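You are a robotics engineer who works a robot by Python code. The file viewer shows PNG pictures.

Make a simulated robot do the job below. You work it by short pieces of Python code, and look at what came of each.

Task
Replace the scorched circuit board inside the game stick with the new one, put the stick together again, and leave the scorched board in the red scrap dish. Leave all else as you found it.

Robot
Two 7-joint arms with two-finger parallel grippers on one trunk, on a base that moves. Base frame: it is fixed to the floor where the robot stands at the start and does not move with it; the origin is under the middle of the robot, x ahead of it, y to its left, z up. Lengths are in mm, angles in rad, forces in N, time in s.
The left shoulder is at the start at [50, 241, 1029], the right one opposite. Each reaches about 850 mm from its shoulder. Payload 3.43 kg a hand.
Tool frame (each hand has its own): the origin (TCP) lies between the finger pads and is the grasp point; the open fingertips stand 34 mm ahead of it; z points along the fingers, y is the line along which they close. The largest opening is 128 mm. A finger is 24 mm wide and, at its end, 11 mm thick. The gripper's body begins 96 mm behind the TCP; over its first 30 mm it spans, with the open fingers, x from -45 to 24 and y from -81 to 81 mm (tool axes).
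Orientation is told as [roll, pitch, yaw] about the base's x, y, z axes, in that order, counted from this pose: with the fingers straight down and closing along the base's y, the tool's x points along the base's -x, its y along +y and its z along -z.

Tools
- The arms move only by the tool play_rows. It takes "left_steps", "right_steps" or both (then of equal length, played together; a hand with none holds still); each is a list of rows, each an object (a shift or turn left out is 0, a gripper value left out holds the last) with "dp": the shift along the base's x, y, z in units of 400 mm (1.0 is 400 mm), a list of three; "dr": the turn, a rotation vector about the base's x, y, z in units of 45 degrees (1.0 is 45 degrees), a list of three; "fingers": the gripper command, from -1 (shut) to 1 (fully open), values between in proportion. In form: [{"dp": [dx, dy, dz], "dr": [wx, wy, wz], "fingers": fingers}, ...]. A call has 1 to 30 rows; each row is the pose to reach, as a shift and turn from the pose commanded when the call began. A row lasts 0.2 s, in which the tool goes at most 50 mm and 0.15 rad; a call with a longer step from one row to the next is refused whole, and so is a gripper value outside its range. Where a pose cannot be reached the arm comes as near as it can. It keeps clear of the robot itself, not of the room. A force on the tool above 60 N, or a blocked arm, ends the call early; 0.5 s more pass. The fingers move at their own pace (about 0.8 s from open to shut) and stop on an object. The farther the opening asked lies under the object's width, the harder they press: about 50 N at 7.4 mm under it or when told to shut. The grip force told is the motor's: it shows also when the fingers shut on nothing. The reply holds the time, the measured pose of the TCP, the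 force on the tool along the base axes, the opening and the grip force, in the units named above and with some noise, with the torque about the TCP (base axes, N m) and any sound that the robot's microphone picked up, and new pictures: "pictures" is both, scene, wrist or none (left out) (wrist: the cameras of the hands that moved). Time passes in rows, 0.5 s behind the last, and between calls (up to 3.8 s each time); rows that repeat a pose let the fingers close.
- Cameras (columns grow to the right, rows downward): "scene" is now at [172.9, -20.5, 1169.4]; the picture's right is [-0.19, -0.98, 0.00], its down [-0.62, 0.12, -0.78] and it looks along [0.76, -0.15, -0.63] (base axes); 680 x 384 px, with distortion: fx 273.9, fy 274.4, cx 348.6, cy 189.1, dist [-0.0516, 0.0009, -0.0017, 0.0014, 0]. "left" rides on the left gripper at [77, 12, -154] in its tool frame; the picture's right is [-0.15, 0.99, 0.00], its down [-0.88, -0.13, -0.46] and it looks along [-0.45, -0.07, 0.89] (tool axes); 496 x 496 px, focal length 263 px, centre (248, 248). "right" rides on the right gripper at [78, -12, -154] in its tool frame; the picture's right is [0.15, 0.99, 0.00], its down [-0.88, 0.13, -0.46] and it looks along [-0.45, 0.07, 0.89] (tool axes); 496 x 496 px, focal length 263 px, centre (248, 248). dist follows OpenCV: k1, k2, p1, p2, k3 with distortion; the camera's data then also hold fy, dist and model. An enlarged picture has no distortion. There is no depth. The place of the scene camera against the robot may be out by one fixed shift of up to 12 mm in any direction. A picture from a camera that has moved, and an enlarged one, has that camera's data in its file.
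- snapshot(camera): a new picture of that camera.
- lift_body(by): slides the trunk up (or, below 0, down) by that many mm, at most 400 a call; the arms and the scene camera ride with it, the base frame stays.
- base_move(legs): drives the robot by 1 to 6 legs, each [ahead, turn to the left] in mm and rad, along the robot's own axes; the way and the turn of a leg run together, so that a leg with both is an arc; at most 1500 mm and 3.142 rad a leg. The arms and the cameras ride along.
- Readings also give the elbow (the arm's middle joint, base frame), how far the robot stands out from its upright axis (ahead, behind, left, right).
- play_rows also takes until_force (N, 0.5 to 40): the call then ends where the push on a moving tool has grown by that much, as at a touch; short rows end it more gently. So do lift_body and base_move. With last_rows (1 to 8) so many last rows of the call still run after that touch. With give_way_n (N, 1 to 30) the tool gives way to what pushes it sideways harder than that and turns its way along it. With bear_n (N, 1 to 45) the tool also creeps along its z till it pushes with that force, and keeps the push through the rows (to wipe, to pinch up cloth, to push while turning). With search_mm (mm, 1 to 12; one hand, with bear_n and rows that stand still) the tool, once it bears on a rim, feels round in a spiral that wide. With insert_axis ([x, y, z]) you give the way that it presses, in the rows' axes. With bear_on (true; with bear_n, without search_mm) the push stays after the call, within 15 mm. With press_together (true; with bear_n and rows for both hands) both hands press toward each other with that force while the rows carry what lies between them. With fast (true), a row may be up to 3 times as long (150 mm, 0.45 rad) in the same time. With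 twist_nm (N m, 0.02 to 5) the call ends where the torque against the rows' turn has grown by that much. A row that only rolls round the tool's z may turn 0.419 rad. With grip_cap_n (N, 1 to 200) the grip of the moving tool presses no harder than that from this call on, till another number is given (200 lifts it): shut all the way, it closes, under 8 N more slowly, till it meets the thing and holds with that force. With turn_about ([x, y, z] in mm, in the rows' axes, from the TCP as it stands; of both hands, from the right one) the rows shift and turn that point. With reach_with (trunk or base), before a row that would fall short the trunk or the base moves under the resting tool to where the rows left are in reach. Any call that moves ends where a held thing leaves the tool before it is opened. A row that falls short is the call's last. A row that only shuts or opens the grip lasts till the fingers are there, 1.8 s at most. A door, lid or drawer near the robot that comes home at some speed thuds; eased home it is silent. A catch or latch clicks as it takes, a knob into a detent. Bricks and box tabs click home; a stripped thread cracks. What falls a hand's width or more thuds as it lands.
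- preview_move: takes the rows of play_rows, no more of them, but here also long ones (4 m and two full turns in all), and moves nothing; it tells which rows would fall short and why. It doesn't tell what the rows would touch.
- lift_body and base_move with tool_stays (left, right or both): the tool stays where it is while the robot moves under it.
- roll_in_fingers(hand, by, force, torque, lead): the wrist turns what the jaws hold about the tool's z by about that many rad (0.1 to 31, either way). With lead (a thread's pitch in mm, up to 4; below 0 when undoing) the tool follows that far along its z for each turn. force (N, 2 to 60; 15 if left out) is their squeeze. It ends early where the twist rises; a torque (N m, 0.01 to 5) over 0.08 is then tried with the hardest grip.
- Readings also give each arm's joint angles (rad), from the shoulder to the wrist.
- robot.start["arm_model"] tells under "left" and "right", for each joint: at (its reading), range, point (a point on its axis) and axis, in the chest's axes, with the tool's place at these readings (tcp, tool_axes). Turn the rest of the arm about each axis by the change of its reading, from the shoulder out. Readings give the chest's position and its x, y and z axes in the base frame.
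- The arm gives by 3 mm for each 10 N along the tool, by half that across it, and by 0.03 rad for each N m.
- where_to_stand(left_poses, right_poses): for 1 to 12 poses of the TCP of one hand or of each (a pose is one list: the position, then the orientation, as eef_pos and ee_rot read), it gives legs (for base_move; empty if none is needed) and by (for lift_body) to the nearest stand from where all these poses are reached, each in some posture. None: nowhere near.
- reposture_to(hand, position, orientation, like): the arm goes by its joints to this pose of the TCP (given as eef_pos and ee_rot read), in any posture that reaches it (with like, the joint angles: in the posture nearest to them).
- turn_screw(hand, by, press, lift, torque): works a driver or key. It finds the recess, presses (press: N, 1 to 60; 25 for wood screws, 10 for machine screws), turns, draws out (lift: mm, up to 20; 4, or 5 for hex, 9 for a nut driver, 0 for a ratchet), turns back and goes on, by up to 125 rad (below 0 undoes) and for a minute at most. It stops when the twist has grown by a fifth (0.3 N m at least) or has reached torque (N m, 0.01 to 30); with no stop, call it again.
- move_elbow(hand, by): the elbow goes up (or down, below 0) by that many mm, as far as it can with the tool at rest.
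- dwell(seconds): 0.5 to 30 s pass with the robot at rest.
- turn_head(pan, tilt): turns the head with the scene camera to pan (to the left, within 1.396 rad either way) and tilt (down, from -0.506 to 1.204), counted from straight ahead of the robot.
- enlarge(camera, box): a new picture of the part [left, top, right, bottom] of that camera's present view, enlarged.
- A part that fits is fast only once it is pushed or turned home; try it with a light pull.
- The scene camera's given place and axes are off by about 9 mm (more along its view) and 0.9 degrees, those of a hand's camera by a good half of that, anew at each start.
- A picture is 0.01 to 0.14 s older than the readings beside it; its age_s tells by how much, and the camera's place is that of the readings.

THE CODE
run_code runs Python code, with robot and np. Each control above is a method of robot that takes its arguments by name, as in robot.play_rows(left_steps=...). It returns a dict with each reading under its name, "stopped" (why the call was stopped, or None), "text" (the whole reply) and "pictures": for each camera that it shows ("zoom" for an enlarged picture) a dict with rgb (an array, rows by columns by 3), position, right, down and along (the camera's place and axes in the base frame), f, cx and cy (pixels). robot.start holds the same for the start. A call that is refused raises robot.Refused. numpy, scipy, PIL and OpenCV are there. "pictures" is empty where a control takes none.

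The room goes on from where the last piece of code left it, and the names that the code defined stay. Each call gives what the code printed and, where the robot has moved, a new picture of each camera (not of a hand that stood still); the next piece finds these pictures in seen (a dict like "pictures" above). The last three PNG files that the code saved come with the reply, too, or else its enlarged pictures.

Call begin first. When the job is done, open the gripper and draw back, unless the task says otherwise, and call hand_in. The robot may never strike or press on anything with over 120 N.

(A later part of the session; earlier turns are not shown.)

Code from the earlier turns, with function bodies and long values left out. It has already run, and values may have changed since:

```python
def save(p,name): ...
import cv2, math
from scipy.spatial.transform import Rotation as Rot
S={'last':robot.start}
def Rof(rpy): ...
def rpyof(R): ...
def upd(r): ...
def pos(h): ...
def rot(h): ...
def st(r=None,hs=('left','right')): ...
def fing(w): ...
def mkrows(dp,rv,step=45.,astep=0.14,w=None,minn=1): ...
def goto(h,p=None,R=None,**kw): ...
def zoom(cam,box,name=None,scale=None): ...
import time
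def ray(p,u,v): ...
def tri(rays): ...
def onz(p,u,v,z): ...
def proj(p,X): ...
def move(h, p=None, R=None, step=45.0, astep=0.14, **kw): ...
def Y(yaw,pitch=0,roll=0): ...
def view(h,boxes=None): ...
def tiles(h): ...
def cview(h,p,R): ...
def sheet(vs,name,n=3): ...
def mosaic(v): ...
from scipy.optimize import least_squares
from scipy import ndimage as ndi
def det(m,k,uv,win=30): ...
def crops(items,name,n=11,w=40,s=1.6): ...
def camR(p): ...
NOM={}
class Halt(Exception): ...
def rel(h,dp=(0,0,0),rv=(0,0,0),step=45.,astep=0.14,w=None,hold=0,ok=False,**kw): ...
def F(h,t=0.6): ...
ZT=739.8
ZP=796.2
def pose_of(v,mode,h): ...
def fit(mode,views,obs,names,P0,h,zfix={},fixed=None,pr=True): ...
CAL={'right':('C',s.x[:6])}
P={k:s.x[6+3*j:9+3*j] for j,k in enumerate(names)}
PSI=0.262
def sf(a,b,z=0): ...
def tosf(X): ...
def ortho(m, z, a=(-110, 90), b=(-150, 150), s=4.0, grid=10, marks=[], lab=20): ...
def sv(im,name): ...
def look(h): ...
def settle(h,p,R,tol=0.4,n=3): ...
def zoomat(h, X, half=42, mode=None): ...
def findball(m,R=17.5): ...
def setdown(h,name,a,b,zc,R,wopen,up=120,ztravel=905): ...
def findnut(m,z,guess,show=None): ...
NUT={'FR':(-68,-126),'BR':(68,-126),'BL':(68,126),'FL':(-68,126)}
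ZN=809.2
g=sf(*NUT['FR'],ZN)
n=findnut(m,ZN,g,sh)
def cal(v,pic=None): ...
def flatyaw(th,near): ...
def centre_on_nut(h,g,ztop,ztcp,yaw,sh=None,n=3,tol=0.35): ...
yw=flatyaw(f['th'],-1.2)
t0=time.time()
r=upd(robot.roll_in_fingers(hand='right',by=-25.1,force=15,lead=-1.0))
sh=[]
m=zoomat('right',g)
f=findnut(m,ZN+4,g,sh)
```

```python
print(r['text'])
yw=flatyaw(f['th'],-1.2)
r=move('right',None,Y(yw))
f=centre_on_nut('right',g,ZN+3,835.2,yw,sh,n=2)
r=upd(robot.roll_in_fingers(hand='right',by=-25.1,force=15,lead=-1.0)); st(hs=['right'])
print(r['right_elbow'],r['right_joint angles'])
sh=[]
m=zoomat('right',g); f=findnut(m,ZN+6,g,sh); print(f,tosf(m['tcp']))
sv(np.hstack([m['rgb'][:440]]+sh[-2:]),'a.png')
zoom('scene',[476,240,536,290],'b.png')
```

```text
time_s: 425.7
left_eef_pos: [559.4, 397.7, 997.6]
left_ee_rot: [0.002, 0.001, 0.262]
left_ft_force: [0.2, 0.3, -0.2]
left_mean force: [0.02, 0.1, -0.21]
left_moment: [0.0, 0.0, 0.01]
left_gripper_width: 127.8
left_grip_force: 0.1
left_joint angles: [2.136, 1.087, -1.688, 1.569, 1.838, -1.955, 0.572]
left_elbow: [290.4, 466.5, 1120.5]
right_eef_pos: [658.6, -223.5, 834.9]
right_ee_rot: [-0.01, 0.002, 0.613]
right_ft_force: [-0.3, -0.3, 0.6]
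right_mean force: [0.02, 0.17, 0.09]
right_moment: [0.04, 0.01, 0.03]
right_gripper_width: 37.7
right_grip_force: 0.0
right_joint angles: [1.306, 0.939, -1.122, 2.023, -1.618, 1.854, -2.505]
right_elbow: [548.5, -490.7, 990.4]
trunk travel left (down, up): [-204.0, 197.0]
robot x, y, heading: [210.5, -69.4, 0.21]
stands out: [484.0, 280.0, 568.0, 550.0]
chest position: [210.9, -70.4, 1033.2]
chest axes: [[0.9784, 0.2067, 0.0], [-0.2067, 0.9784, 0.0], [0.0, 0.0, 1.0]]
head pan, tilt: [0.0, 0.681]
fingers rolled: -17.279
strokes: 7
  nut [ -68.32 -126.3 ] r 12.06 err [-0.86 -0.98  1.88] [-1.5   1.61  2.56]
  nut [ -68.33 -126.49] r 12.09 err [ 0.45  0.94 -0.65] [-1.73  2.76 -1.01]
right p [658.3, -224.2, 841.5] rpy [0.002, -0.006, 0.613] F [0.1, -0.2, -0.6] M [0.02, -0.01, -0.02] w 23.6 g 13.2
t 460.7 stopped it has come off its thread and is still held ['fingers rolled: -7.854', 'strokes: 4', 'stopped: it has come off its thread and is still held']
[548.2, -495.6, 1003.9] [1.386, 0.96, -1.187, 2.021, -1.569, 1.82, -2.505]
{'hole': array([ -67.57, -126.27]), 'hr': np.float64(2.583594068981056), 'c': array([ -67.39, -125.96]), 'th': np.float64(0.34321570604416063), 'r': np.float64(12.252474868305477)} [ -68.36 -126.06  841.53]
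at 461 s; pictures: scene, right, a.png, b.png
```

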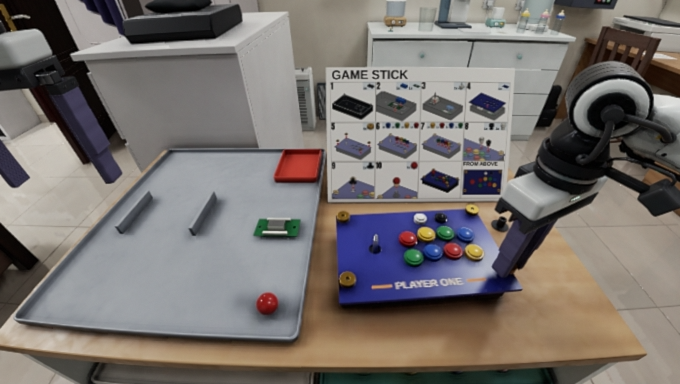

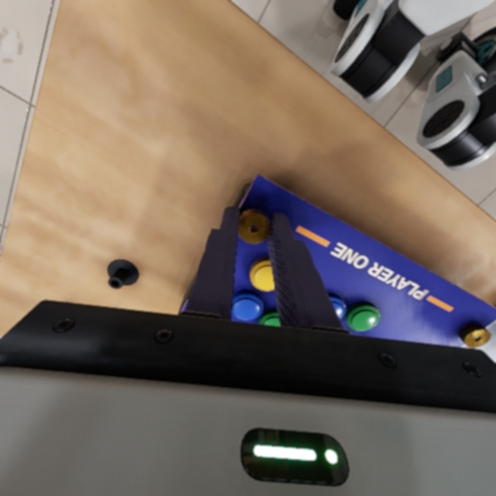

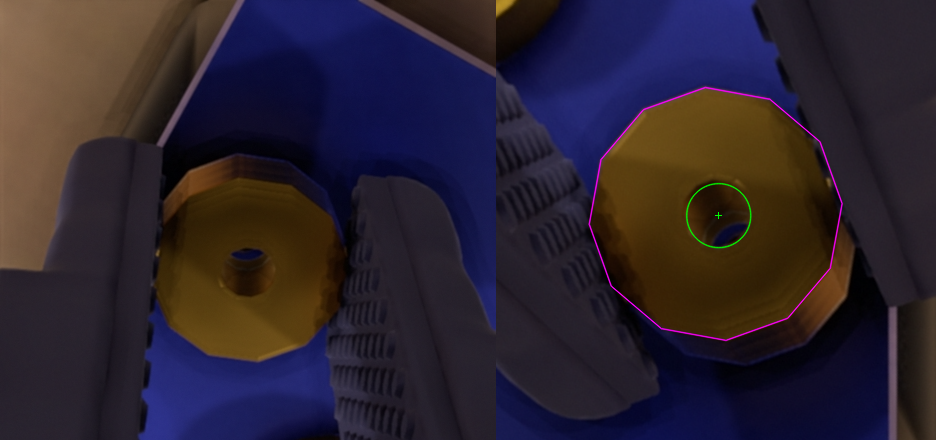

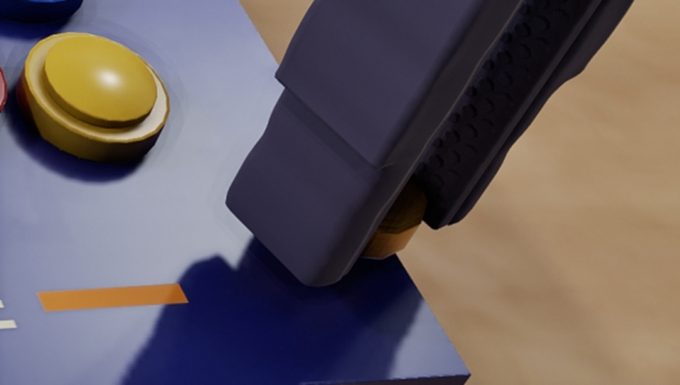

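```python
r=rel('right',[0,0,10],step=2,until_force=4); print(r['stopped'],r['right_gripper_width'])
setdown('right','FR',-90,-215,832.7-56.4,Y(0.09),38)
r=move('right',g+[0,0,90],Y(-0.7),w=40)
r=move('right',g+[0,0,50],Y(-0.7))
m=zoomat('right',g,half=42); save(m,'a.png')
zoom('scene',[476,240,536,290],'b.png')
```

```text
None 23.6
FR stop True [ -89.55 -215.41  777.4 ] [-0.6 -0.4  0.5]
at 473 s; pictures: scene, right, a.png, b.png
```

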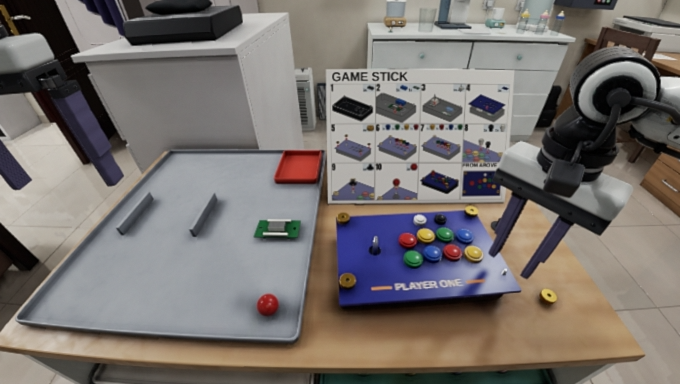

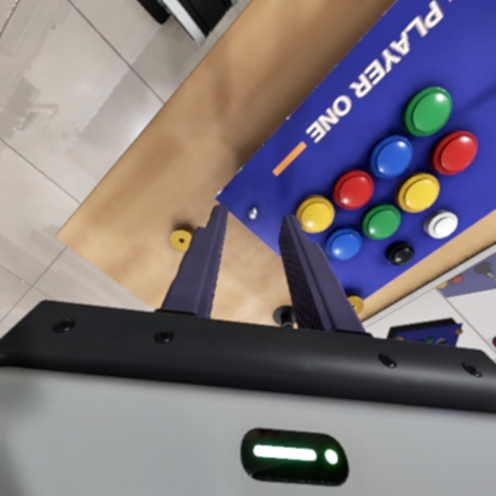

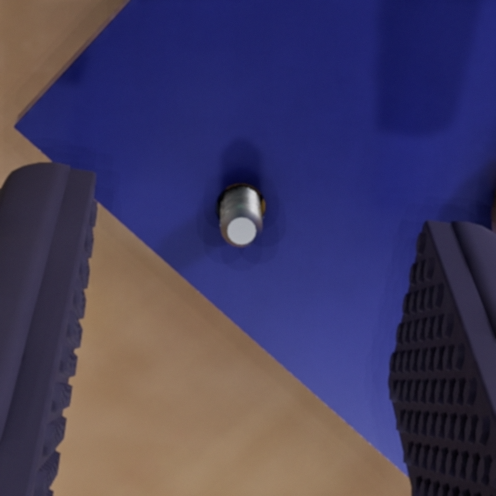

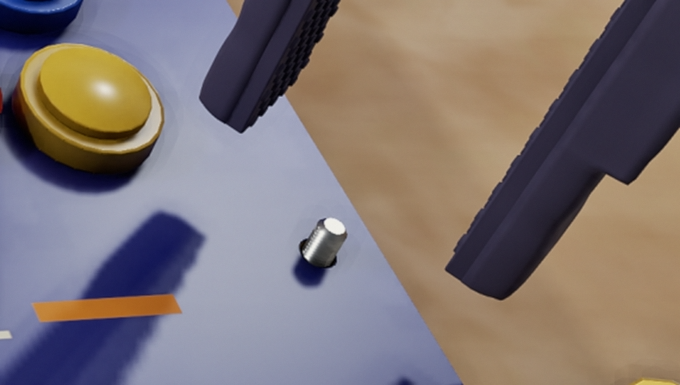

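```python
def loosen(name,h='right',y0=-1.2,fine=True):
    g=sf(*NUT[name],ZN)
    r=move(h,[pos(h)[0],pos(h)[1],905],None,step=25)
    r=move(h,g+[0,0,96],Y(y0),w=36)
    r=move(h,g+[0,0,50],Y(y0),step=25)
    sh=[]; m=zoomat(h,g); n=findnut(m,ZN,g,sh); print(name,n['c'],n['hole'],n['th'],S['last'][h+'_joint angles'])
    if np.linalg.norm(n['c']-NUT[name])>4: raise Halt('nut moved?')
    yw=flatyaw(n['th'],y0)
    r=move(h,sf(*n['c'],833),Y(yw),step=8)
    f=centre_on_nut(h,g,ZN,832.7,yw,sh,n=2)
    r=rel(h,w=0,grip_cap_n=40,hold=4); print(r[h+'_gripper_width'],F(h))
    for d in ([0.03]*5+[0.1,0.27] if fine else [0.12,0.4]):
        r=rel(h,[0,0,d/6.3],[0,0,d],astep=0.06,twist_nm=0.7); print('  ',r['stopped'],r[h+'_ee_rot'][2],r[h+'_moment'][2],r[h+'_ft_force'],F(h,0.5)[1][2])
    r=rel(h,w=36,hold=2,grip_cap_n=25)
    r=move(h,None,Y(yw))
    return g,yw
def unscrew(name,g,yw,h='right'):
    tot=0.5
    for k in range(4):
        rise=tot/6.283
        m=zoomat(h,g); f=findnut(m,ZN+rise,g)
        yw=flatyaw(f['th'],yw); r=move(h,None,Y(yw))
        f=centre_on_nut(h,g,ZN+rise,832.7+rise,yw,None,n=2)
        r=upd(robot.roll_in_fingers(hand=h,by=-25.1,force=15,lead=-1.0))
        rolled=[float(l.split(':')[1]) for l in r['text'].split('\n') if l.startswith('fingers rolled')][0]
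        tot+=-rolled; print(name,'rolled',rolled,r['stopped'],tosf(pos(h)),r[h+'_elbow'])
        if r['stopped']: break
    return r
g,yw=loosen('BR')
r=unscrew('BR',g,yw); st(hs=['right'])
```

```text
BR [  67.58 -126.47] [  67.64 -126.47] 0.2605289866917581 [1.63, 0.665, -1.468, 1.384, -1.552, 1.714, -1.007]
  nut [  67.55 -126.23] r 12.09 err [-1.15 -1.5  -1.18] [-0.2   0.74 -6.  ]
  nut [  67.5  -126.95] r 12.15 err [ 0.34  0.05 -1.97] [-1.18  2.22 -4.55]
23.2 (array([-1.2, -1. , -0.6]), array([-0.02, -0.03,  0.01]))
   None -1.022 -0.09 [0.3, 0.3, 0.1] -0.03
   None -0.991 -0.09 [-0.1, 0.4, -0.4] -0.05
   None -0.965 -0.09 [-0.2, 0.7, 0.0] -0.03
   None -0.927 -0.02 [-0.3, 0.3, 0.8] -0.04
   None -0.905 -0.08 [0.1, 0.3, -0.6] -0.06
   None -0.803 -0.1 [0.1, -0.6, -0.3] -0.02
   None -0.536 -0.02 [3.5, -1.0, 0.3] 0.01
  nut [  67.02 -126.7 ] r 12.07 err [-0.17  0.09 -0.86] [-1.42 -5.13  1.95]
BR rolled -17.104 None [  67.57 -126.78  838.7 ] [596.1, -415.0, 1023.6]
  nut [  67.31 -126.15] r 12.12 err [-0.56  0.57 -2.41] [2.26 1.94 2.91]
  nut [  66.79 -127.2 ] r 12.11 err [-0.37 -0.25 -0.33] [ 2.59  3.05 -1.83]
BR rolled -7.854 it has come off its thread and is still held [  68.08 -126.81  842.1 ] [594.8, -412.6, 1022.5]
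right p [790.3, -189.8, 842.1] rpy [0.006, 0.003, 0.373] F [0.3, 0.1, 0.5] M [0.0, -0.01, -0.01] w 23.6 g 13.9
t 597.6 stopped it has come off its thread and is still held ['fingers rolled: -7.854', 'strokes: 4', 'stopped: it has come off its thread and is still held']
at 598 s; pictures: scene, right, 472_zoom.png, 475_zoom.png, 478_zoom.png
```

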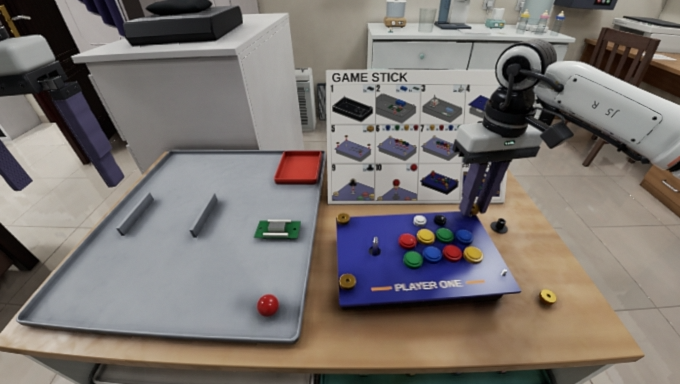

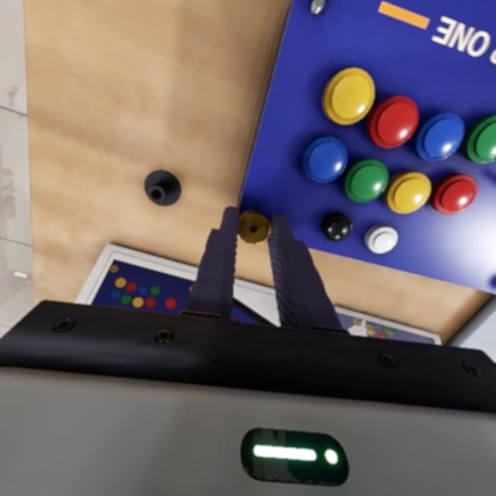

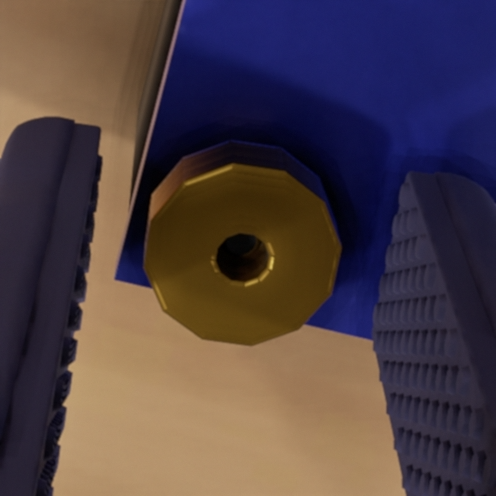

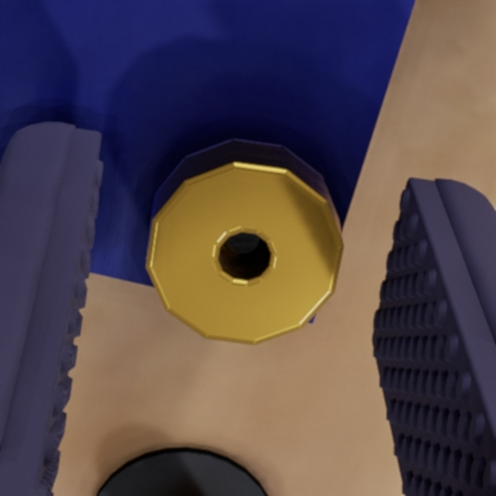

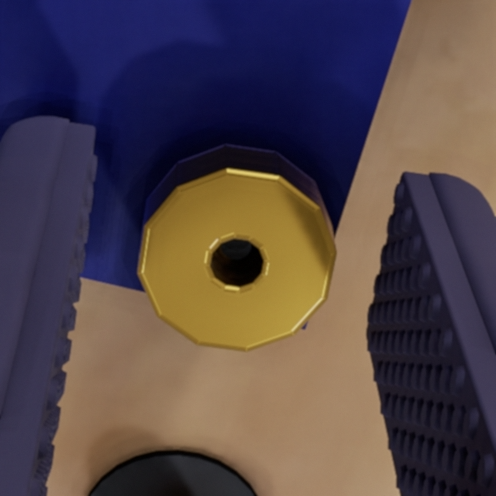

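```python
r=rel('right',[0,0,10],step=2,until_force=4); print(r['stopped'],r['right_gripper_width'])
setdown('right','BR',-48,-215,832.7-56.4,Y(0.26),38)
g,yw=loosen('BL',fine=False)
r=unscrew('BL',g,yw); st(hs=['right'])
save(zoomat('right',g,half=60),'a.png')
```

```text
None 23.5
BR stop True [ -46.84 -217.13  777.3 ] [ 0.3 -0.8  0.1]
BL [ 67.16 125.5 ] [ 67.19 125.58] 0.2625572209363153 [1.651, 0.031, -1.511, 1.059, -1.527, 1.663, -0.705]
  nut [ 67.32 126.37] r 12.07 err [ 0.39 -0.08  0.74] [-3.46  5.02 -1.36]
  nut [ 67.51 125.34] r 12.13 err [ 0.04 -0.33 -0.5 ] [-1.09 -2.83 -2.21]
23.1 (array([2.3, 1.7, 0.1]), array([-0.02, -0.01,  0.03]))
   None -0.928 -0.1 [2.6, 1.9, 0.4] -0.04
   None -0.529 -0.02 [2.7, 1.6, -0.9] 0.0
  nut [ 67.29 125.68] r 12.10 err [0.38 0.27 0.61] [-0.22 -6.56 -2.11]
  nut [ 68.15 125.38] r 12.13 err [ 0.35 -0.39 -0.96] [ 0.11  2.54 -2.54]
BL rolled -17.453 None [ 68.26 125.97 836.1 ] [610.9, -224.8, 1050.2]
  nut [ 67.22 125.29] r 12.11 err [-0.83 -0.83 -0.84] [ 4.96 -0.61 -1.41]
  nut [ 67.98 125.  ] r 12.11 err [ 0.11 -0.15  0.3 ] [-3.6  -3.52 -1.79]
BL rolled -7.854 it has come off its thread and is still held [ 68.22 123.91 842.1 ] [610.8, -225.2, 1051.9]
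right p [725.5, 52.4, 842.1] rpy [0.007, 0.003, 0.696] F [-0.9, -0.7, -0.5] M [0.04, -0.03, 0.01] w 23.7 g 14.6
t 733.4 stopped it has come off its thread and is still held ['fingers rolled: -7.854', 'strokes: 4', 'stopped: it has come off its thread and is still held']
at 733 s; pictures: scene, right, a.png
```

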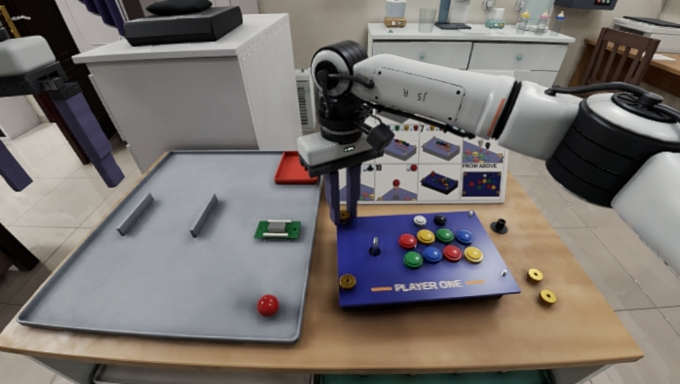

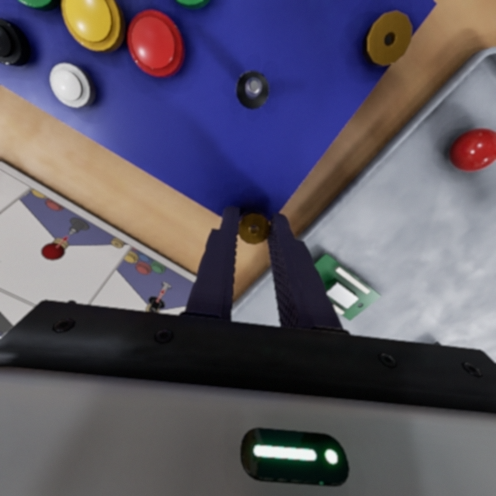

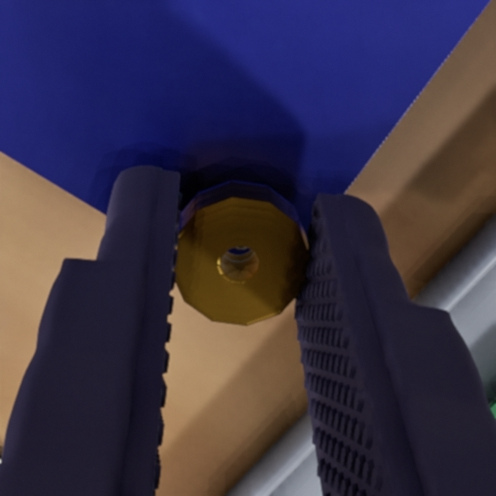

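```python
r=rel('right',[0,0,10],step=2,until_force=4); print(r['stopped'],r['right_gripper_width'])
setdown('right','BL',-6,-215,832.7-56.4,Y(0.26),38)
g,yw=loosen('FL',fine=False)
r=unscrew('FL',g,yw); st(hs=['right'])
save(zoomat('right',g,half=60),'a.png')
```

```text
None 23.6
BL stop True [  -5.16 -215.78  776.3 ] [ 0.   0.7 -0.5]
FL [-67.45 124.45] [-67.46 124.55] 0.2701704923111792 [1.747, 0.23, -1.566, 1.726, -1.391, 1.583, -0.239]
  nut [-68.2  125.14] r 12.18 err [-0.74 -1.75 -2.  ] [-0.08  5.03  0.92]
  nut [-68.39 125.72] r 12.10 err [-0.56 -0.19  0.1 ] [-0.87  4.03  1.82]
23.1 (array([-0.7,  0.3,  0. ]), array([0.01, 0.  , 0.01]))
   None -0.927 -0.07 [-0.7, -0.4, 2.5] -0.06
   None -0.519 -0.04 [0.6, -2.6, 2.3] 0.01
  nut [-68.95 126.33] r 12.07 err [-1.15 -1.02  1.82] [-5.08  1.61 -3.66]
  nut [-68.84 126.04] r 12.11 err [ 0.3   0.32 -0.01] [ 4.42 -4.    4.16]
FL rolled -14.835 None [-67.49 125.93 835.3 ] [621.5, -275.9, 1036.8]
  nut [-67.88 125.13] r 12.15 err [-0.73 -1.03  0.23] [-1.09  1.82  2.94]
  nut [-69.17 125.58] r 12.09 err [-0.25  0.32  0.05] [-1.25  0.99 -1.84]
FL rolled -11.519 it has come off its thread and is still held [-67.38 124.76 843.5 ] [622.0, -273.7, 1035.9]
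right p [594.3, 18.1, 843.5] rpy [0.002, 0.011, 1.251] F [-0.1, 0.2, 0.2] M [-0.01, 0.01, 0.01] w 23.8 g 14.2
t 872.4 stopped it has come off its thread and is still held ['fingers rolled: -11.519', 'strokes: 5', 'stopped: it has come off its thread and is still held']
at 872 s; pictures: scene, right, a.png
```

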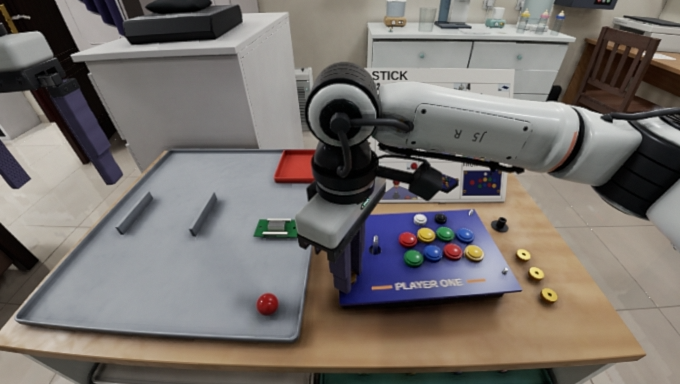

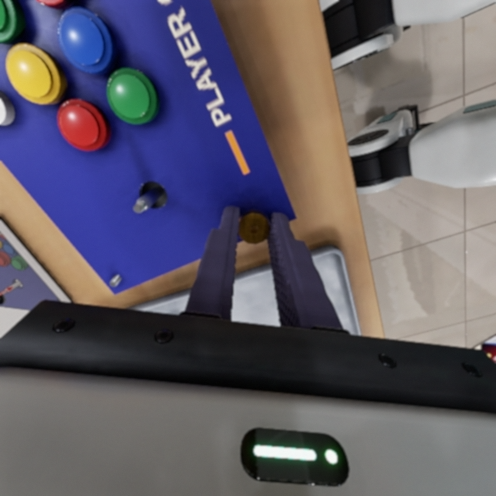

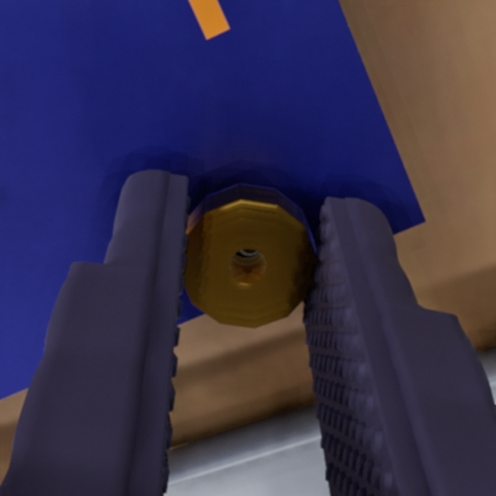

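```python
r=rel('right',[0,0,10],step=2,until_force=4); print(r['stopped'],r['right_gripper_width'])
setdown('right','FL',36,-215,832.7-56.4,Y(0.2),38)
ea=np.array([np.cos(PSI),np.sin(PSI),0]); eb=np.array([-np.sin(PSI),np.cos(PSI),0]); ez=np.array([0,0,1.])
RH1=np.array([-eb,-ez,ea]).T; RH2=np.array([eb,ez,ea]).T
print(np.linalg.det(RH1),rpyof(RH1),rpyof(RH2))
def pl6(p,R): return [float(x) for x in list(p)+list(rpyof(R))]
for RH in (RH1,RH2):
    rp=[pl6(sf(-117,-13,794),RH),pl6(sf(-150,-13,794),RH),pl6(sf(-117,-13,880),RH),pl6(sf(-117,-300,880),RH)]
    lp=[pl6(sf(-40,-60,800),Y(PSI)),pl6(sf(-40,-60,900),Y(PSI)),pl6(sf(98,262,790),Y(PSI))]
    print(robot.where_to_stand(right_poses=rp)['text'])
    print(robot.where_to_stand(right_poses=rp,left_poses=lp)['text'])
    print(robot.where_to_stand(right_poses=rp,left_poses=lp[:2])['text'])
```

```text
None 23.5
FL stop True [  36.11 -214.73  777.9 ] [-0.2  1.1  0.4]
1.0 [-1.57  0.    1.83] [ 1.57  0.   -1.31]
legs: [[0.0, -1.571], [-75.0, 0.0], [0.0, 1.571]]
by: 100.0
legs: [[0.0, 0.785], [-106.1, 0.0], [0.0, -1.309]]
by: 0.0
legs: [[0.0, 0.785], [-106.1, 0.0], [0.0, -1.309]]
by: 0.0
legs: [[0.0, -1.571], [-75.0, 0.0], [0.0, 1.571]]
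by: 100.0
legs: [[-75.0, 0.0], [0.0, -0.524]]
by: -100.0
legs: [[0.0, 0.785], [-212.1, 0.0], [0.0, -1.309]]
by: -100.0
at 884 s; pictures: scene, right
```

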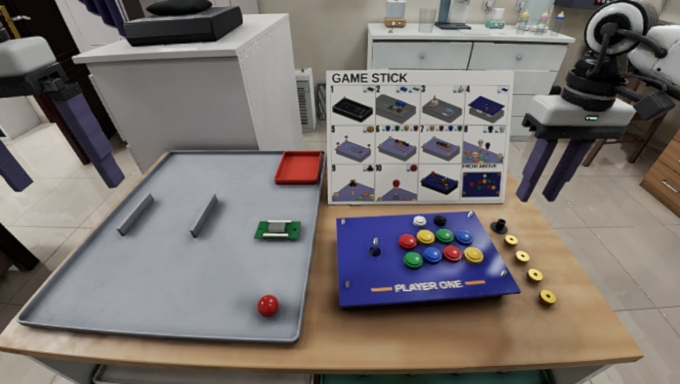

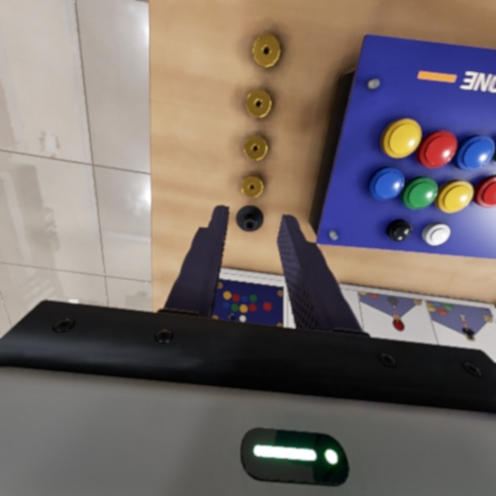

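```python
AM=robot.start['arm_model']
def fk(h,q):
    a=AM[h]; T=np.eye(4); pts=[]
    for i in range(7):
        p=np.array(a['point'][i]); w=np.array(a['axis'][i]); w=w/np.linalg.norm(w)
        pts.append(T[:3,:3]@p+T[:3,3])
        Rj=Rot.from_rotvec(w*(q[i]-a['at'][i])).as_matrix(); E=np.eye(4);E[:3,:3]=Rj;E[:3,3]=p-Rj@p
        T=T@E
    return T[:3,:3]@np.array(a['tcp'])+T[:3,3], T[:3,:3]@np.array(a['tool_axes']).T, pts
def chest(r=None):
    r=r or S['last']; return np.array(r['chest position']),np.array(r['chest axes']).T
def ik(h,p,R,C,q0,wq=0.02):
    c,Rc=C; pl=Rc.T@(p-c); Rl=Rc.T@R; rg=np.array(AM[h]['range']); mid=rg.mean(1); hw=(rg[:,1]-rg[:,0])/2
    def res(q):
        x,Rx,_=fk(h,q)
        return np.concatenate([(x-pl)/10,Rot.from_matrix(Rx@Rl.T).as_rotvec()*30,wq*((q-mid)/hw)**5,0.003*(q-q0)])
    s=least_squares(res,np.clip(q0,rg[:,0]+1e-3,rg[:,1]-1e-3),bounds=(rg[:,0],rg[:,1]))
    x,Rx,pts=fk(h,s.x)
    return s.x,np.linalg.norm(s.fun[:6]),np.min(np.minimum(s.x-rg[:,0],rg[:,1]-s.x)),pts
c,Rc=chest(); x,Rx,_=fk('right',S['last']['right_joint angles']); print(c+Rc@x,pos('right'))
def stand(x,y,hd,z=1030): return np.array([x,y,z]),Rot.from_euler('z',hd).as_matrix()
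rng=np.random.default_rng(0)
for C in [stand(137,-85,-0.314),stand(112,-90,-0.314),stand(112,-90,-0.15)]:
  print('stand',C[0],C[1][1,0])
  for RH,nm in ((RH1,'RH1'),(RH2,'RH2')):
    sols=[]
    rg=np.array(AM['right']['range'])
    for k in range(14):
        q,e,mg,pts=ik('right',sf(-117,-13,794),RH,C,rng.uniform(rg[:,0],rg[:,1]),0.1)
        if e<0.05 and not any(np.linalg.norm(q-s_[0])<0.5 for s_ in sols): sols.append((q,mg,pts))
    for q,mg,pts in sols:
        mgs=[]; qq=q
        for p in [sf(-160,-13,794),sf(-117,-13,880),sf(-117,-150,880),sf(-117,-300,880)]:
            qq,e,m2,_=ik('right',p,RH,C,qq,0.1); mgs.append(round(m2,2) if e<0.05 else None)
        print(nm,q,'margin %.2f'%mg,'elbow',pts[3].round(0),'wrist',pts[5].round(0),mgs)
```

```text
[ 783.27 -282.44  898.21] [ 782.6 -283.5  898.2]
stand [ 137  -85 1030] -0.3088655200989322
RH1 [ 1.22  0.21 -2.12  1.98  2.48  1.42 -2.76] margin 0.24 elbow [ 335. -289. -114.] wrist [ 239.  -32. -236.] [np.float64(0.2), np.float64(0.13), np.float64(0.33), np.float64(0.57)]
RH1 [-0.38 -0.33 -0.52  1.98 -2.66  0.32  0.64] margin 0.07 elbow [ -42. -132. -276.] wrist [ 239.  -32. -236.] [np.float64(0.14), None, np.float64(0.19), np.float64(0.57)]
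RH1 [ 0.28  0.29 -1.17  1.98 -0.91 -0.72 -0.37] margin 0.53 elbow [ 140. -311. -289.] wrist [ 239.  -32. -236.] [np.float64(0.41), np.float64(0.34), np.float64(0.33), np.float64(0.57)]
RH2 [-0.13  0.01 -0.77  1.98 -0.58 -0.35  2.04] margin 0.41 elbow [  25. -230. -309.] wrist [ 239.  -32. -236.] [np.float64(0.41), np.float64(0.34), np.float64(0.33), np.float64(0.57)]
RH2 [ 0.36  0.32 -1.26  1.98  2.23  0.79 -0.29] margin 0.53 elbow [ 163. -320. -279.] wrist [ 239.  -32. -236.] [np.float64(0.41), np.float64(0.34), np.float64(0.32), np.float64(0.57)]
RH2 [-0.37 -0.31 -0.53  1.98 -2.71  0.31 -2.43] margin 0.09 elbow [ -39. -138. -279.] wrist [ 239.  -32. -236.] [np.float64(0.17), None, np.float64(0.18), np.float64(0.57)]
stand [ 112  -90 1030] -0.3088655200989322
RH1 [-0.3  -0.36 -0.51  1.9  -2.71  0.32  0.7 ] margin 0.04 elbow [ -18. -124. -279.] wrist [ 261.  -19. -236.] [np.float64(0.1), None, np.float64(0.16), np.float64(0.65)]
RH1 [ 0.47  0.29 -1.3   1.9  -0.88 -0.81 -0.23] margin 0.61 elbow [ 191. -310. -268.] wrist [ 261.  -19. -236.] [np.float64(0.48), np.float64(0.42), np.float64(0.42), np.float64(0.65)]
RH1 [ 0.06  0.08 -0.89  1.9   2.38  0.46  2.37] margin 0.48 elbow [  82. -249. -309.] wrist [ 261.  -19. -236.] [np.float64(0.48), np.float64(0.27), np.float64(0.08), np.float64(0.03)]
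RH2 [ 0.42  0.27 -1.25  1.9   2.26  0.77 -0.27] margin 0.60 elbow [ 179. -306. -275.] wrist [ 261.  -19. -236.] [np.float64(0.48), np.float64(0.31), np.float64(0.29), np.float64(0.62)]
RH2 [-0.04 -0.02 -0.78  1.9  -0.6  -0.37  2.1 ] margin 0.39 elbow [  52. -222. -310.] wrist [ 261.  -19. -236.] [np.float64(0.43), np.float64(0.42), np.float64(0.42), np.float64(0.65)]
RH2 [-0.29 -0.34 -0.52  1.9  -2.75  0.31 -2.39] margin 0.06 elbow [ -16. -128. -282.] wrist [ 261.  -19. -236.] [np.float64(0.13), None, np.float64(0.15), np.float64(0.65)]
RH2 [ 1.32  0.13 -2.18  1.9  -0.58 -1.42 -2.65] margin 0.35 elbow [ 347. -266.  -88.] wrist [ 261.  -19. -236.] [np.float64(0.29), np.float64(0.38), np.float64(0.41), np.float64(0.64)]
stand [ 112  -90 1030] -0.14943813247359922
RH1 [-0.09  0.1  -0.73  2.01  2.33  0.45  2.35] margin 0.50 elbow [  39. -258. -310.] wrist [ 254.  -62. -236.] [np.float64(0.38), np.float64(0.31), np.float64(0.12), np.float64(0.04)]
RH1 [ 0.31  0.38 -1.15  2.01 -0.94 -0.84 -0.27] margin 0.50 elbow [ 147. -339. -278.] wrist [ 254.  -62. -236.] [np.float64(0.38), np.float64(0.31), np.float64(0.28), np.float64(0.51)]
RH1 [-0.37 -0.37 -0.4   2.01 -2.7   0.3   0.68] margin 0.04 elbow [ -38. -123. -274.] wrist [ 254.  -62. -236.] [np.float64(0.09), None, np.float64(0.17), np.float64(0.51)]
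RH2 [-0.16 -0.   -0.64  2.01 -0.67 -0.36  2.11] margin 0.40 elbow [  15. -229. -308.] wrist [ 254.  -62. -236.] [np.float64(0.38), np.float64(0.31), np.float64(0.28), np.float64(0.51)]
RH2 [ 0.25  0.35 -1.08  2.01  2.2   0.79 -0.32] margin 0.50 elbow [ 132. -332. -286.] wrist [ 254.  -62. -236.] [np.float64(0.38), np.float64(0.31), np.float64(0.28), np.float64(0.51)]
RH2 [-0.37 -0.35 -0.41  2.01 -2.74  0.29 -2.41] margin 0.05 elbow [ -36. -128. -276.] wrist [ 254.  -62. -236.] [np.float64(0.12), None, np.float64(0.16), np.float64(0.51)]
RH2 [ 1.28  0.29 -2.17  2.01 -0.61 -1.54 -2.69] margin 0.31 elbow [ 336. -315.  -96.] wrist [ 254.  -62. -236.] [np.float64(0.23), np.float64(0.31), np.float64(0.28), np.float64(0.51)]
at 884 s; pictures: none, as the robot has not moved
```

```python
r=move('right',[720,-300,990],Y(0.2))
r=upd(robot.base_move(legs=[[-92,0],[0,-0.524]])); print(r['text'])
r=upd(robot.turn_head(pan=0.3,tilt=0.68))
```

```text
time_s: 887.7
left_eef_pos: [656.3, 145.8, 999.5]
left_ee_rot: [0.003, 0.0, -0.255]
left_ft_force: [0.7, -0.2, 0.2]
left_moment: [-0.02, 0.0, -0.03]
left_gripper_width: 127.8
left_grip_force: 0.1
left_joint angles: [2.117, 1.094, -1.676, 1.58, 1.831, -1.95, 0.576]
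left_elbow: [452.9, 337.0, 1121.9]
right_eef_pos: [449.8, -540.9, 987.5]
right_ee_rot: [-0.003, 0.001, -0.324]
right_ft_force: [-0.2, 0.3, 0.7]
right_moment: [0.0, 0.02, -0.03]
right_gripper_width: 38.5
right_grip_force: 0.0
right_joint angles: [2.0, 0.99, -1.562, 1.62, -1.309, 1.925, -2.45]
right_elbow: [182.9, -621.6, 1116.2]
trunk travel left (down, up): [-209.0, 192.0]
robot x, y, heading: [125.0, -87.5, -0.311]
stands out: [498.0, 280.0, 569.0, 551.0]
chest position: [122.1, -89.5, 1038.7]
chest axes: [[0.9528, -0.3035, 0.0001], [0.3035, 0.9528, 0.0], [-0.0001, 0.0, 1.0]]
head pan, tilt: [0.0, 0.681]
at 889 s; pictures: scene, right, left
```

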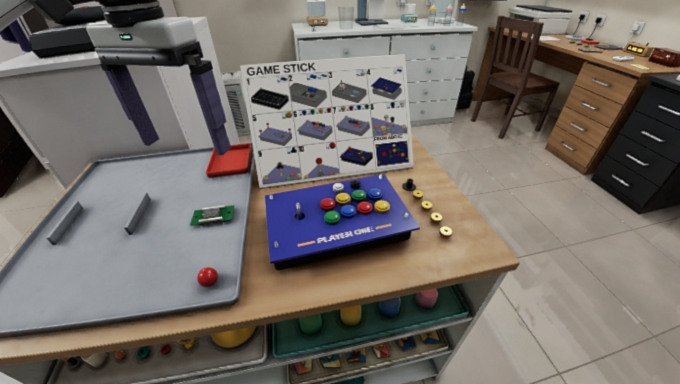

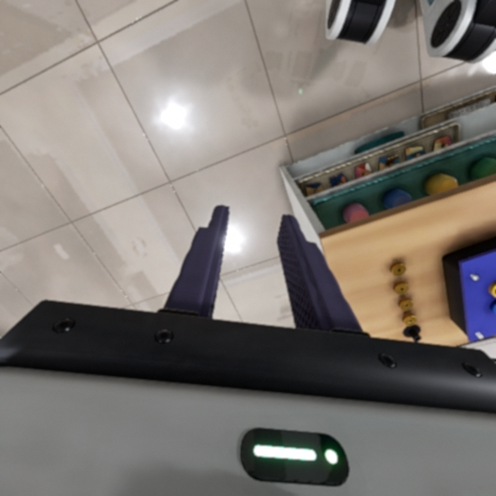

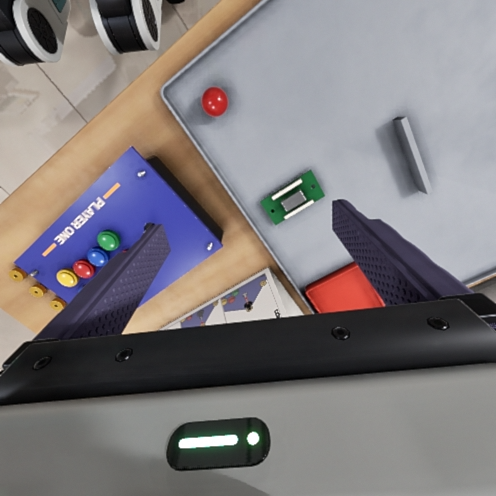

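```python
PS={k:tosf(P[k]) for k in P}
PS.update(cFL=np.array([-99.9,139.8,ZP]),cFR=np.array([-99.9,-139.9,ZP]),SL=np.array([-78.07,74.7,ZP]),SR=np.array([-78.07,-74.9,ZP]))
def panelpose(m,z=ZP,show=None,keys=('SL','SR','cFL','cFR')):
    out={}
    for k in keys:
        q=det(m,k,proj(m,sf(PS[k][0],PS[k][1],z)))
        if show is not None: show.append((m,q,k))
        if q is not None: out[k]=tosf(onz(m,*q,z))[:2]-PS[k][:2]
    return out
sh=[]
for p,yw in [(sf(-40,20,940),0.1),(sf(-50,-20,920),-0.9)]:
    r=move('left',p,Y(yw)); m=look('left'); print(panelpose(m,show=sh),S['last']['left_joint angles'])
crops(sh,'a.png',n=8)
r=move('left',sf(-30,200,980),Y(0.0))
pr=sf(-200,-330,960)
q,e,mg,pts=ik('right',pr,RH1,chest(),np.array([0.47,0.29,-1.3,1.9,-0.88,-0.81,-0.23]),0.1); print(q,e,mg,pts[3])
```

```text
{'SL': array([-0.35, -0.92]), 'SR': array([-0.24, -0.83]), 'cFL': array([-0.48, -1.31]), 'cFR': array([-0.27, -0.97])} [1.957, 0.592, -1.707, 1.517, 1.883, -1.672, 1.326]
{'SL': array([-0.31,  0.31]), 'SR': array([-0.61,  0.37]), 'cFR': array([-0.73, -0.48])} [1.861, 0.471, -1.628, 1.414, 1.817, -1.689, 0.36]
[ 0.72  1.29 -0.91  2.14 -0.36 -0.21  0.1 ] 7.663963204806246e-05 0.3686072355079295 [ 126.3  -534.52  -67.84]
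at 895 s; pictures: scene, left, a.png
```

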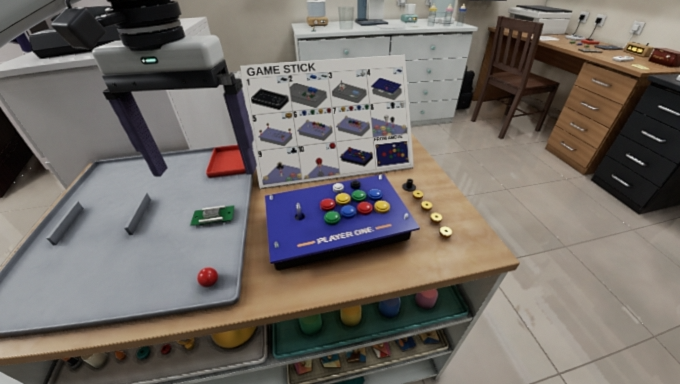

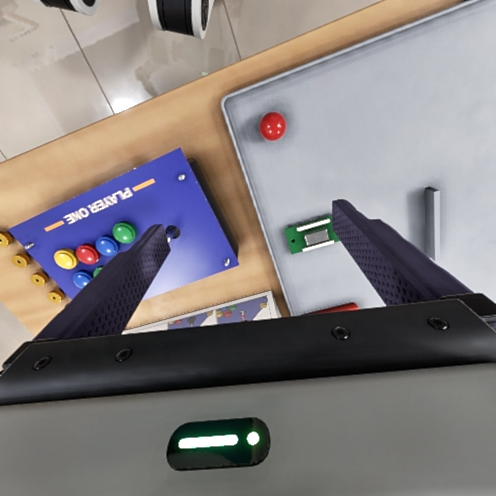

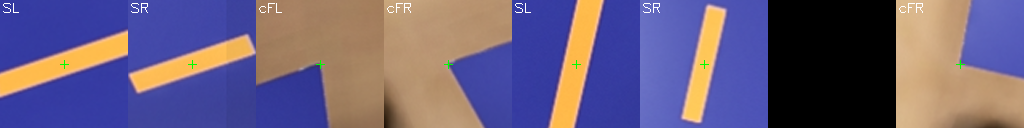

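```python
pr=sf(-190,-200,960)
q,e,mg,pts=ik('right',pr,RH1,chest(),np.array([0.6,0.6,-1.3,1.9,-0.88,-0.7,-0.23]),0.1); print(q,e,mg,pts[3])
q0=np.array(S['last']['right_joint angles']); c,Rc=chest()
for t in np.linspace(0,1,7):
    x,Rx,pt=fk('right',q0+(q-q0)*t); print(tosf(c+Rc@x).round(0),(Rc@Rx)[:,2])
r=upd(robot.reposture_to(hand='right',position=[float(x) for x in pr],orientation=[float(x) for x in rpyof(RH1)],like=[float(x) for x in q])); st(hs=['right']); print(r['right_joint angles'],r['right_elbow'])
```

```text
[ 0.72  1.02 -0.99  2.42 -0.18 -0.69 -0.29] 0.0007577426966052221 0.09729787334667739 [ 175.73 -495.81 -125.79]
[-350. -377.  989.] [-0. -0. -1.]
[-274. -272.  946.] [ 0.16  0.39 -0.91]
[-229. -170.  954.] [ 0.26  0.74 -0.62]
[-202. -112.  994.] [ 0.38  0.89 -0.24]
[-183. -110. 1027.] [0.58 0.81 0.07]
[-174. -150. 1019.] [0.81 0.56 0.17]
[-190. -200.  960.] [0.97 0.26 0.  ]
right p [560.9, -327.4, 959.8] rpy [-1.569, -0.004, 1.833] F [-0.8, -1.5, -0.4] M [0.02, 0.02, 0.03] w 38.5 g 0.1
t 899.1 stopped None []
[0.866, 1.051, -1.145, 2.414, -0.241, -0.707, -0.168] [145.1, -626.5, 933.7]
at 899 s; pictures: scene, right
```

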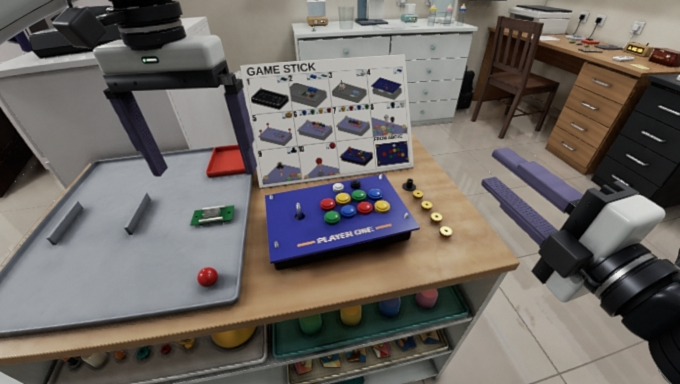

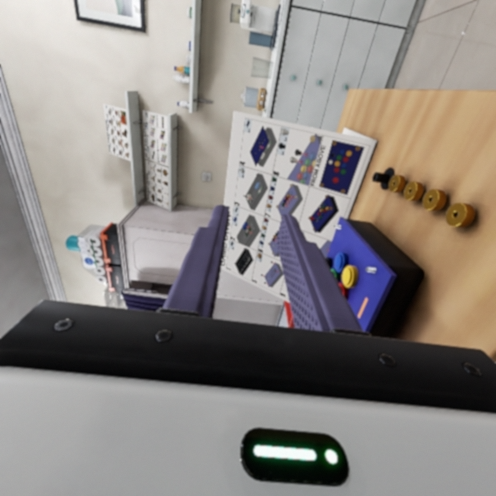

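```python
def prev(h,pts,R):
    rows=[]; p0=pos(h); R00=rot(h); last=np.zeros(3); lastr=np.zeros(3)
    for p in pts:
        Rk=R
        if isinstance(p,tuple): p,Rk=p
        rv=Rot.from_matrix(Rk@R00.T).as_rotvec(); d=np.array(p)-p0
        rows.append({'dp':list(d/400),'dr':list(rv/(np.pi/4))})
    return robot.preview_move(**{h+'_steps':rows})['text']
BG=-13
print(prev('right',[sf(-150,BG,880),sf(-150,BG,794),sf(-117,BG,794),sf(-117,BG,870),sf(-117,-150,870),sf(-117,-360,870)],RH1))
r=move('right',sf(-150,BG,880),RH1,w=24,step=30); print(r['right_joint angles'],r['right_elbow'],r['chest position'])
r=move('right',sf(-152,BG,794),RH1,step=15); st(hs=['right']); print(r['right_joint angles'],r['right_elbow'],r['chest position'])
m=look('right'); m2=dict(m); m2['rgb']=np.ascontiguousarray(np.rot90(m['rgb'],-1)); save(m2,'a.png')
```

```text
every row is in reach
[0.67, 0.367, -1.431, 2.225, -0.668, -1.122, -0.333] [245.4, -479.9, 805.7] [121.9, -90.2, 1037.8]
right p [548.3, -134.5, 792.8] rpy [-1.571, 0.004, 1.84] F [0.2, 0.8, -0.2] M [0.0, 0.04, 0.0] w 24.5 g 0.1
t 902.6 stopped None ["right joints allow a turn about the tool's z of: [2.094, -3.84]"]
[0.545, 0.394, -1.499, 2.012, -0.948, -0.965, -0.093] [211.3, -477.3, 792.3] [121.7, -89.4, 1037.7]
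at 903 s; pictures: scene, right, a.png
```

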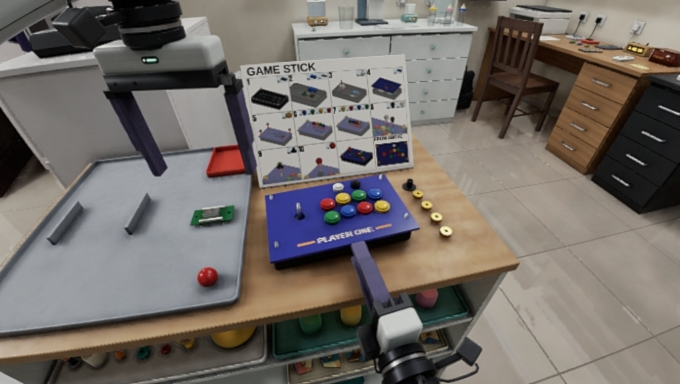

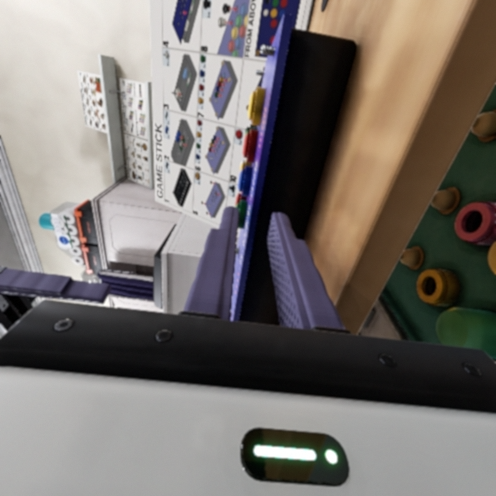

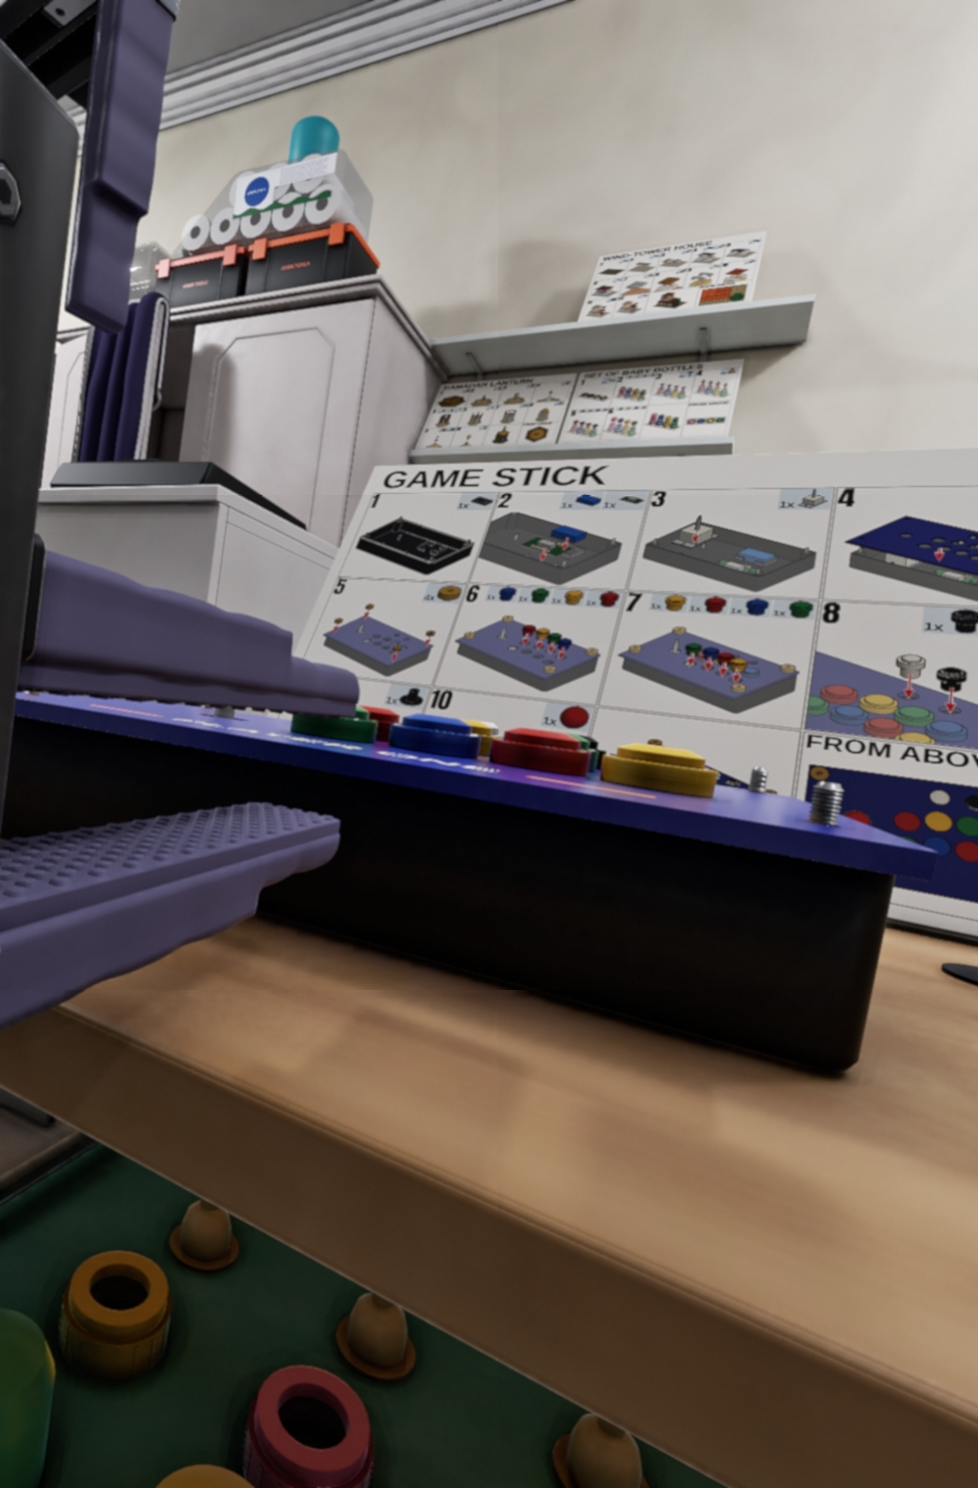

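```python
def ona(m,u,v,a):
    o,d=ray(m,u,v); t=(a-tosf(o)[0])/(d@ea); return o+t*d
def rr(x,y): return (y,978-x)
for nm,q in dict(top=(934,852),bot=(930,878),top2=(600,793),bot2=(600,815)).items(): print(nm,tosf(ona(m,*rr(*q),-99.9)))
for q in [(835,1072),(600,1010),(400,957)]: print(tosf(onz(m,*rr(*q),ZT)))
print('stud top',tosf(ona(m,*rr(828,782),-68)),'base',tosf(ona(m,*rr(825,822),-68)))
print(tosf(m['tcp']),Rot.from_matrix(m['Rt']@RH1.T).as_rotvec())
z=zoomat('right',sf(-100,-25,794),half=42); sv(np.ascontiguousarray(np.rot90(z['rgb'],-1)),'a.png')
```

```text
top [ -99.9  -140.39  796.21]
bot [ -99.9  -140.59  790.93]
top2 [-99.9  -79.02 796.83]
bot2 [-99.9  -79.81 791.72]
[ -75.88 -137.15  739.8 ]
[-79.17 -86.81 739.8 ]
[-82.39 -34.36 739.8 ]
stud top [ -68.   -126.71  806.41] base [ -68.   -127.63  796.72]
[-150.39  -11.04  793.03] [-0.  0.  0.]
at 903 s; pictures: a.png
```

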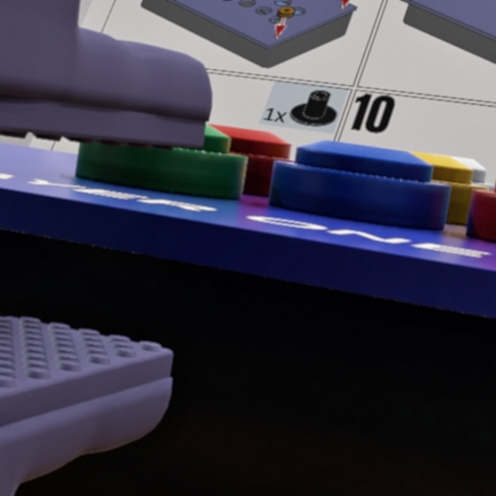

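```python
def fused(h):
    s=robot.snapshot(camera=h)['pictures'][h]
    c=cal({'h':h,'p':pos(h),'R':rot(h),'pic':s},s); return c['tcp'],c['Rt']
def frel(h,p,R,**kw):
    t,Rt=fused(h); return rel(h,np.array(p)-t,Rot.from_matrix(R@Rt.T).as_rotvec(),**kw)
r=frel('right',sf(-135,BG,793.7),RH1,step=5,w=16)
r=frel('right',sf(-117,BG,793.7),RH1,step=1.5,until_force=2.5); print(r['stopped'])
t,Rt=fused('right'); print(tosf(t),Rot.from_matrix(Rt@RH1.T).as_rotvec()*1000,F('right',1))
z=zoomat('right',sf(-95,-20,794),half=42); z1=np.rot90(z['rgb'],-1)
r=rel('right',w=0,grip_cap_n=200,hold=4); st(hs=['right']); print(F('right',1))
t,Rt=fused('right'); print(tosf(t),Rot.from_matrix(Rt@RH1.T).as_rotvec()*1000)
z=zoomat('right',sf(-95,-20,794),half=42); sv(np.hstack([z1,np.rot90(z['rgb'],-1)]),'a.png')
```

```text
None
[-118.5   -14.14  792.44] [ 5.1  -0.78  4.58] (array([-0.1,  0.6, -0.3]), array([ 0.01,  0.  , -0.01]))
right p [579.9, -131.4, 793.2] rpy [-1.573, -0.003, 1.84] F [0.0, 0.5, 3.0] M [0.0, 0.02, 0.03] w 5.5 g 49.8
t 909.7 stopped None ["right joints allow a turn about the tool's z of: [2.094, -3.84]"]
(array([-0.4,  0. ,  2.2]), array([-0.04, -0.06,  0.  ]))
[-119.16  -15.14  793.4 ] [ 2.44 -2.39  6.35]
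at 911 s; pictures: scene, right, a.png
```

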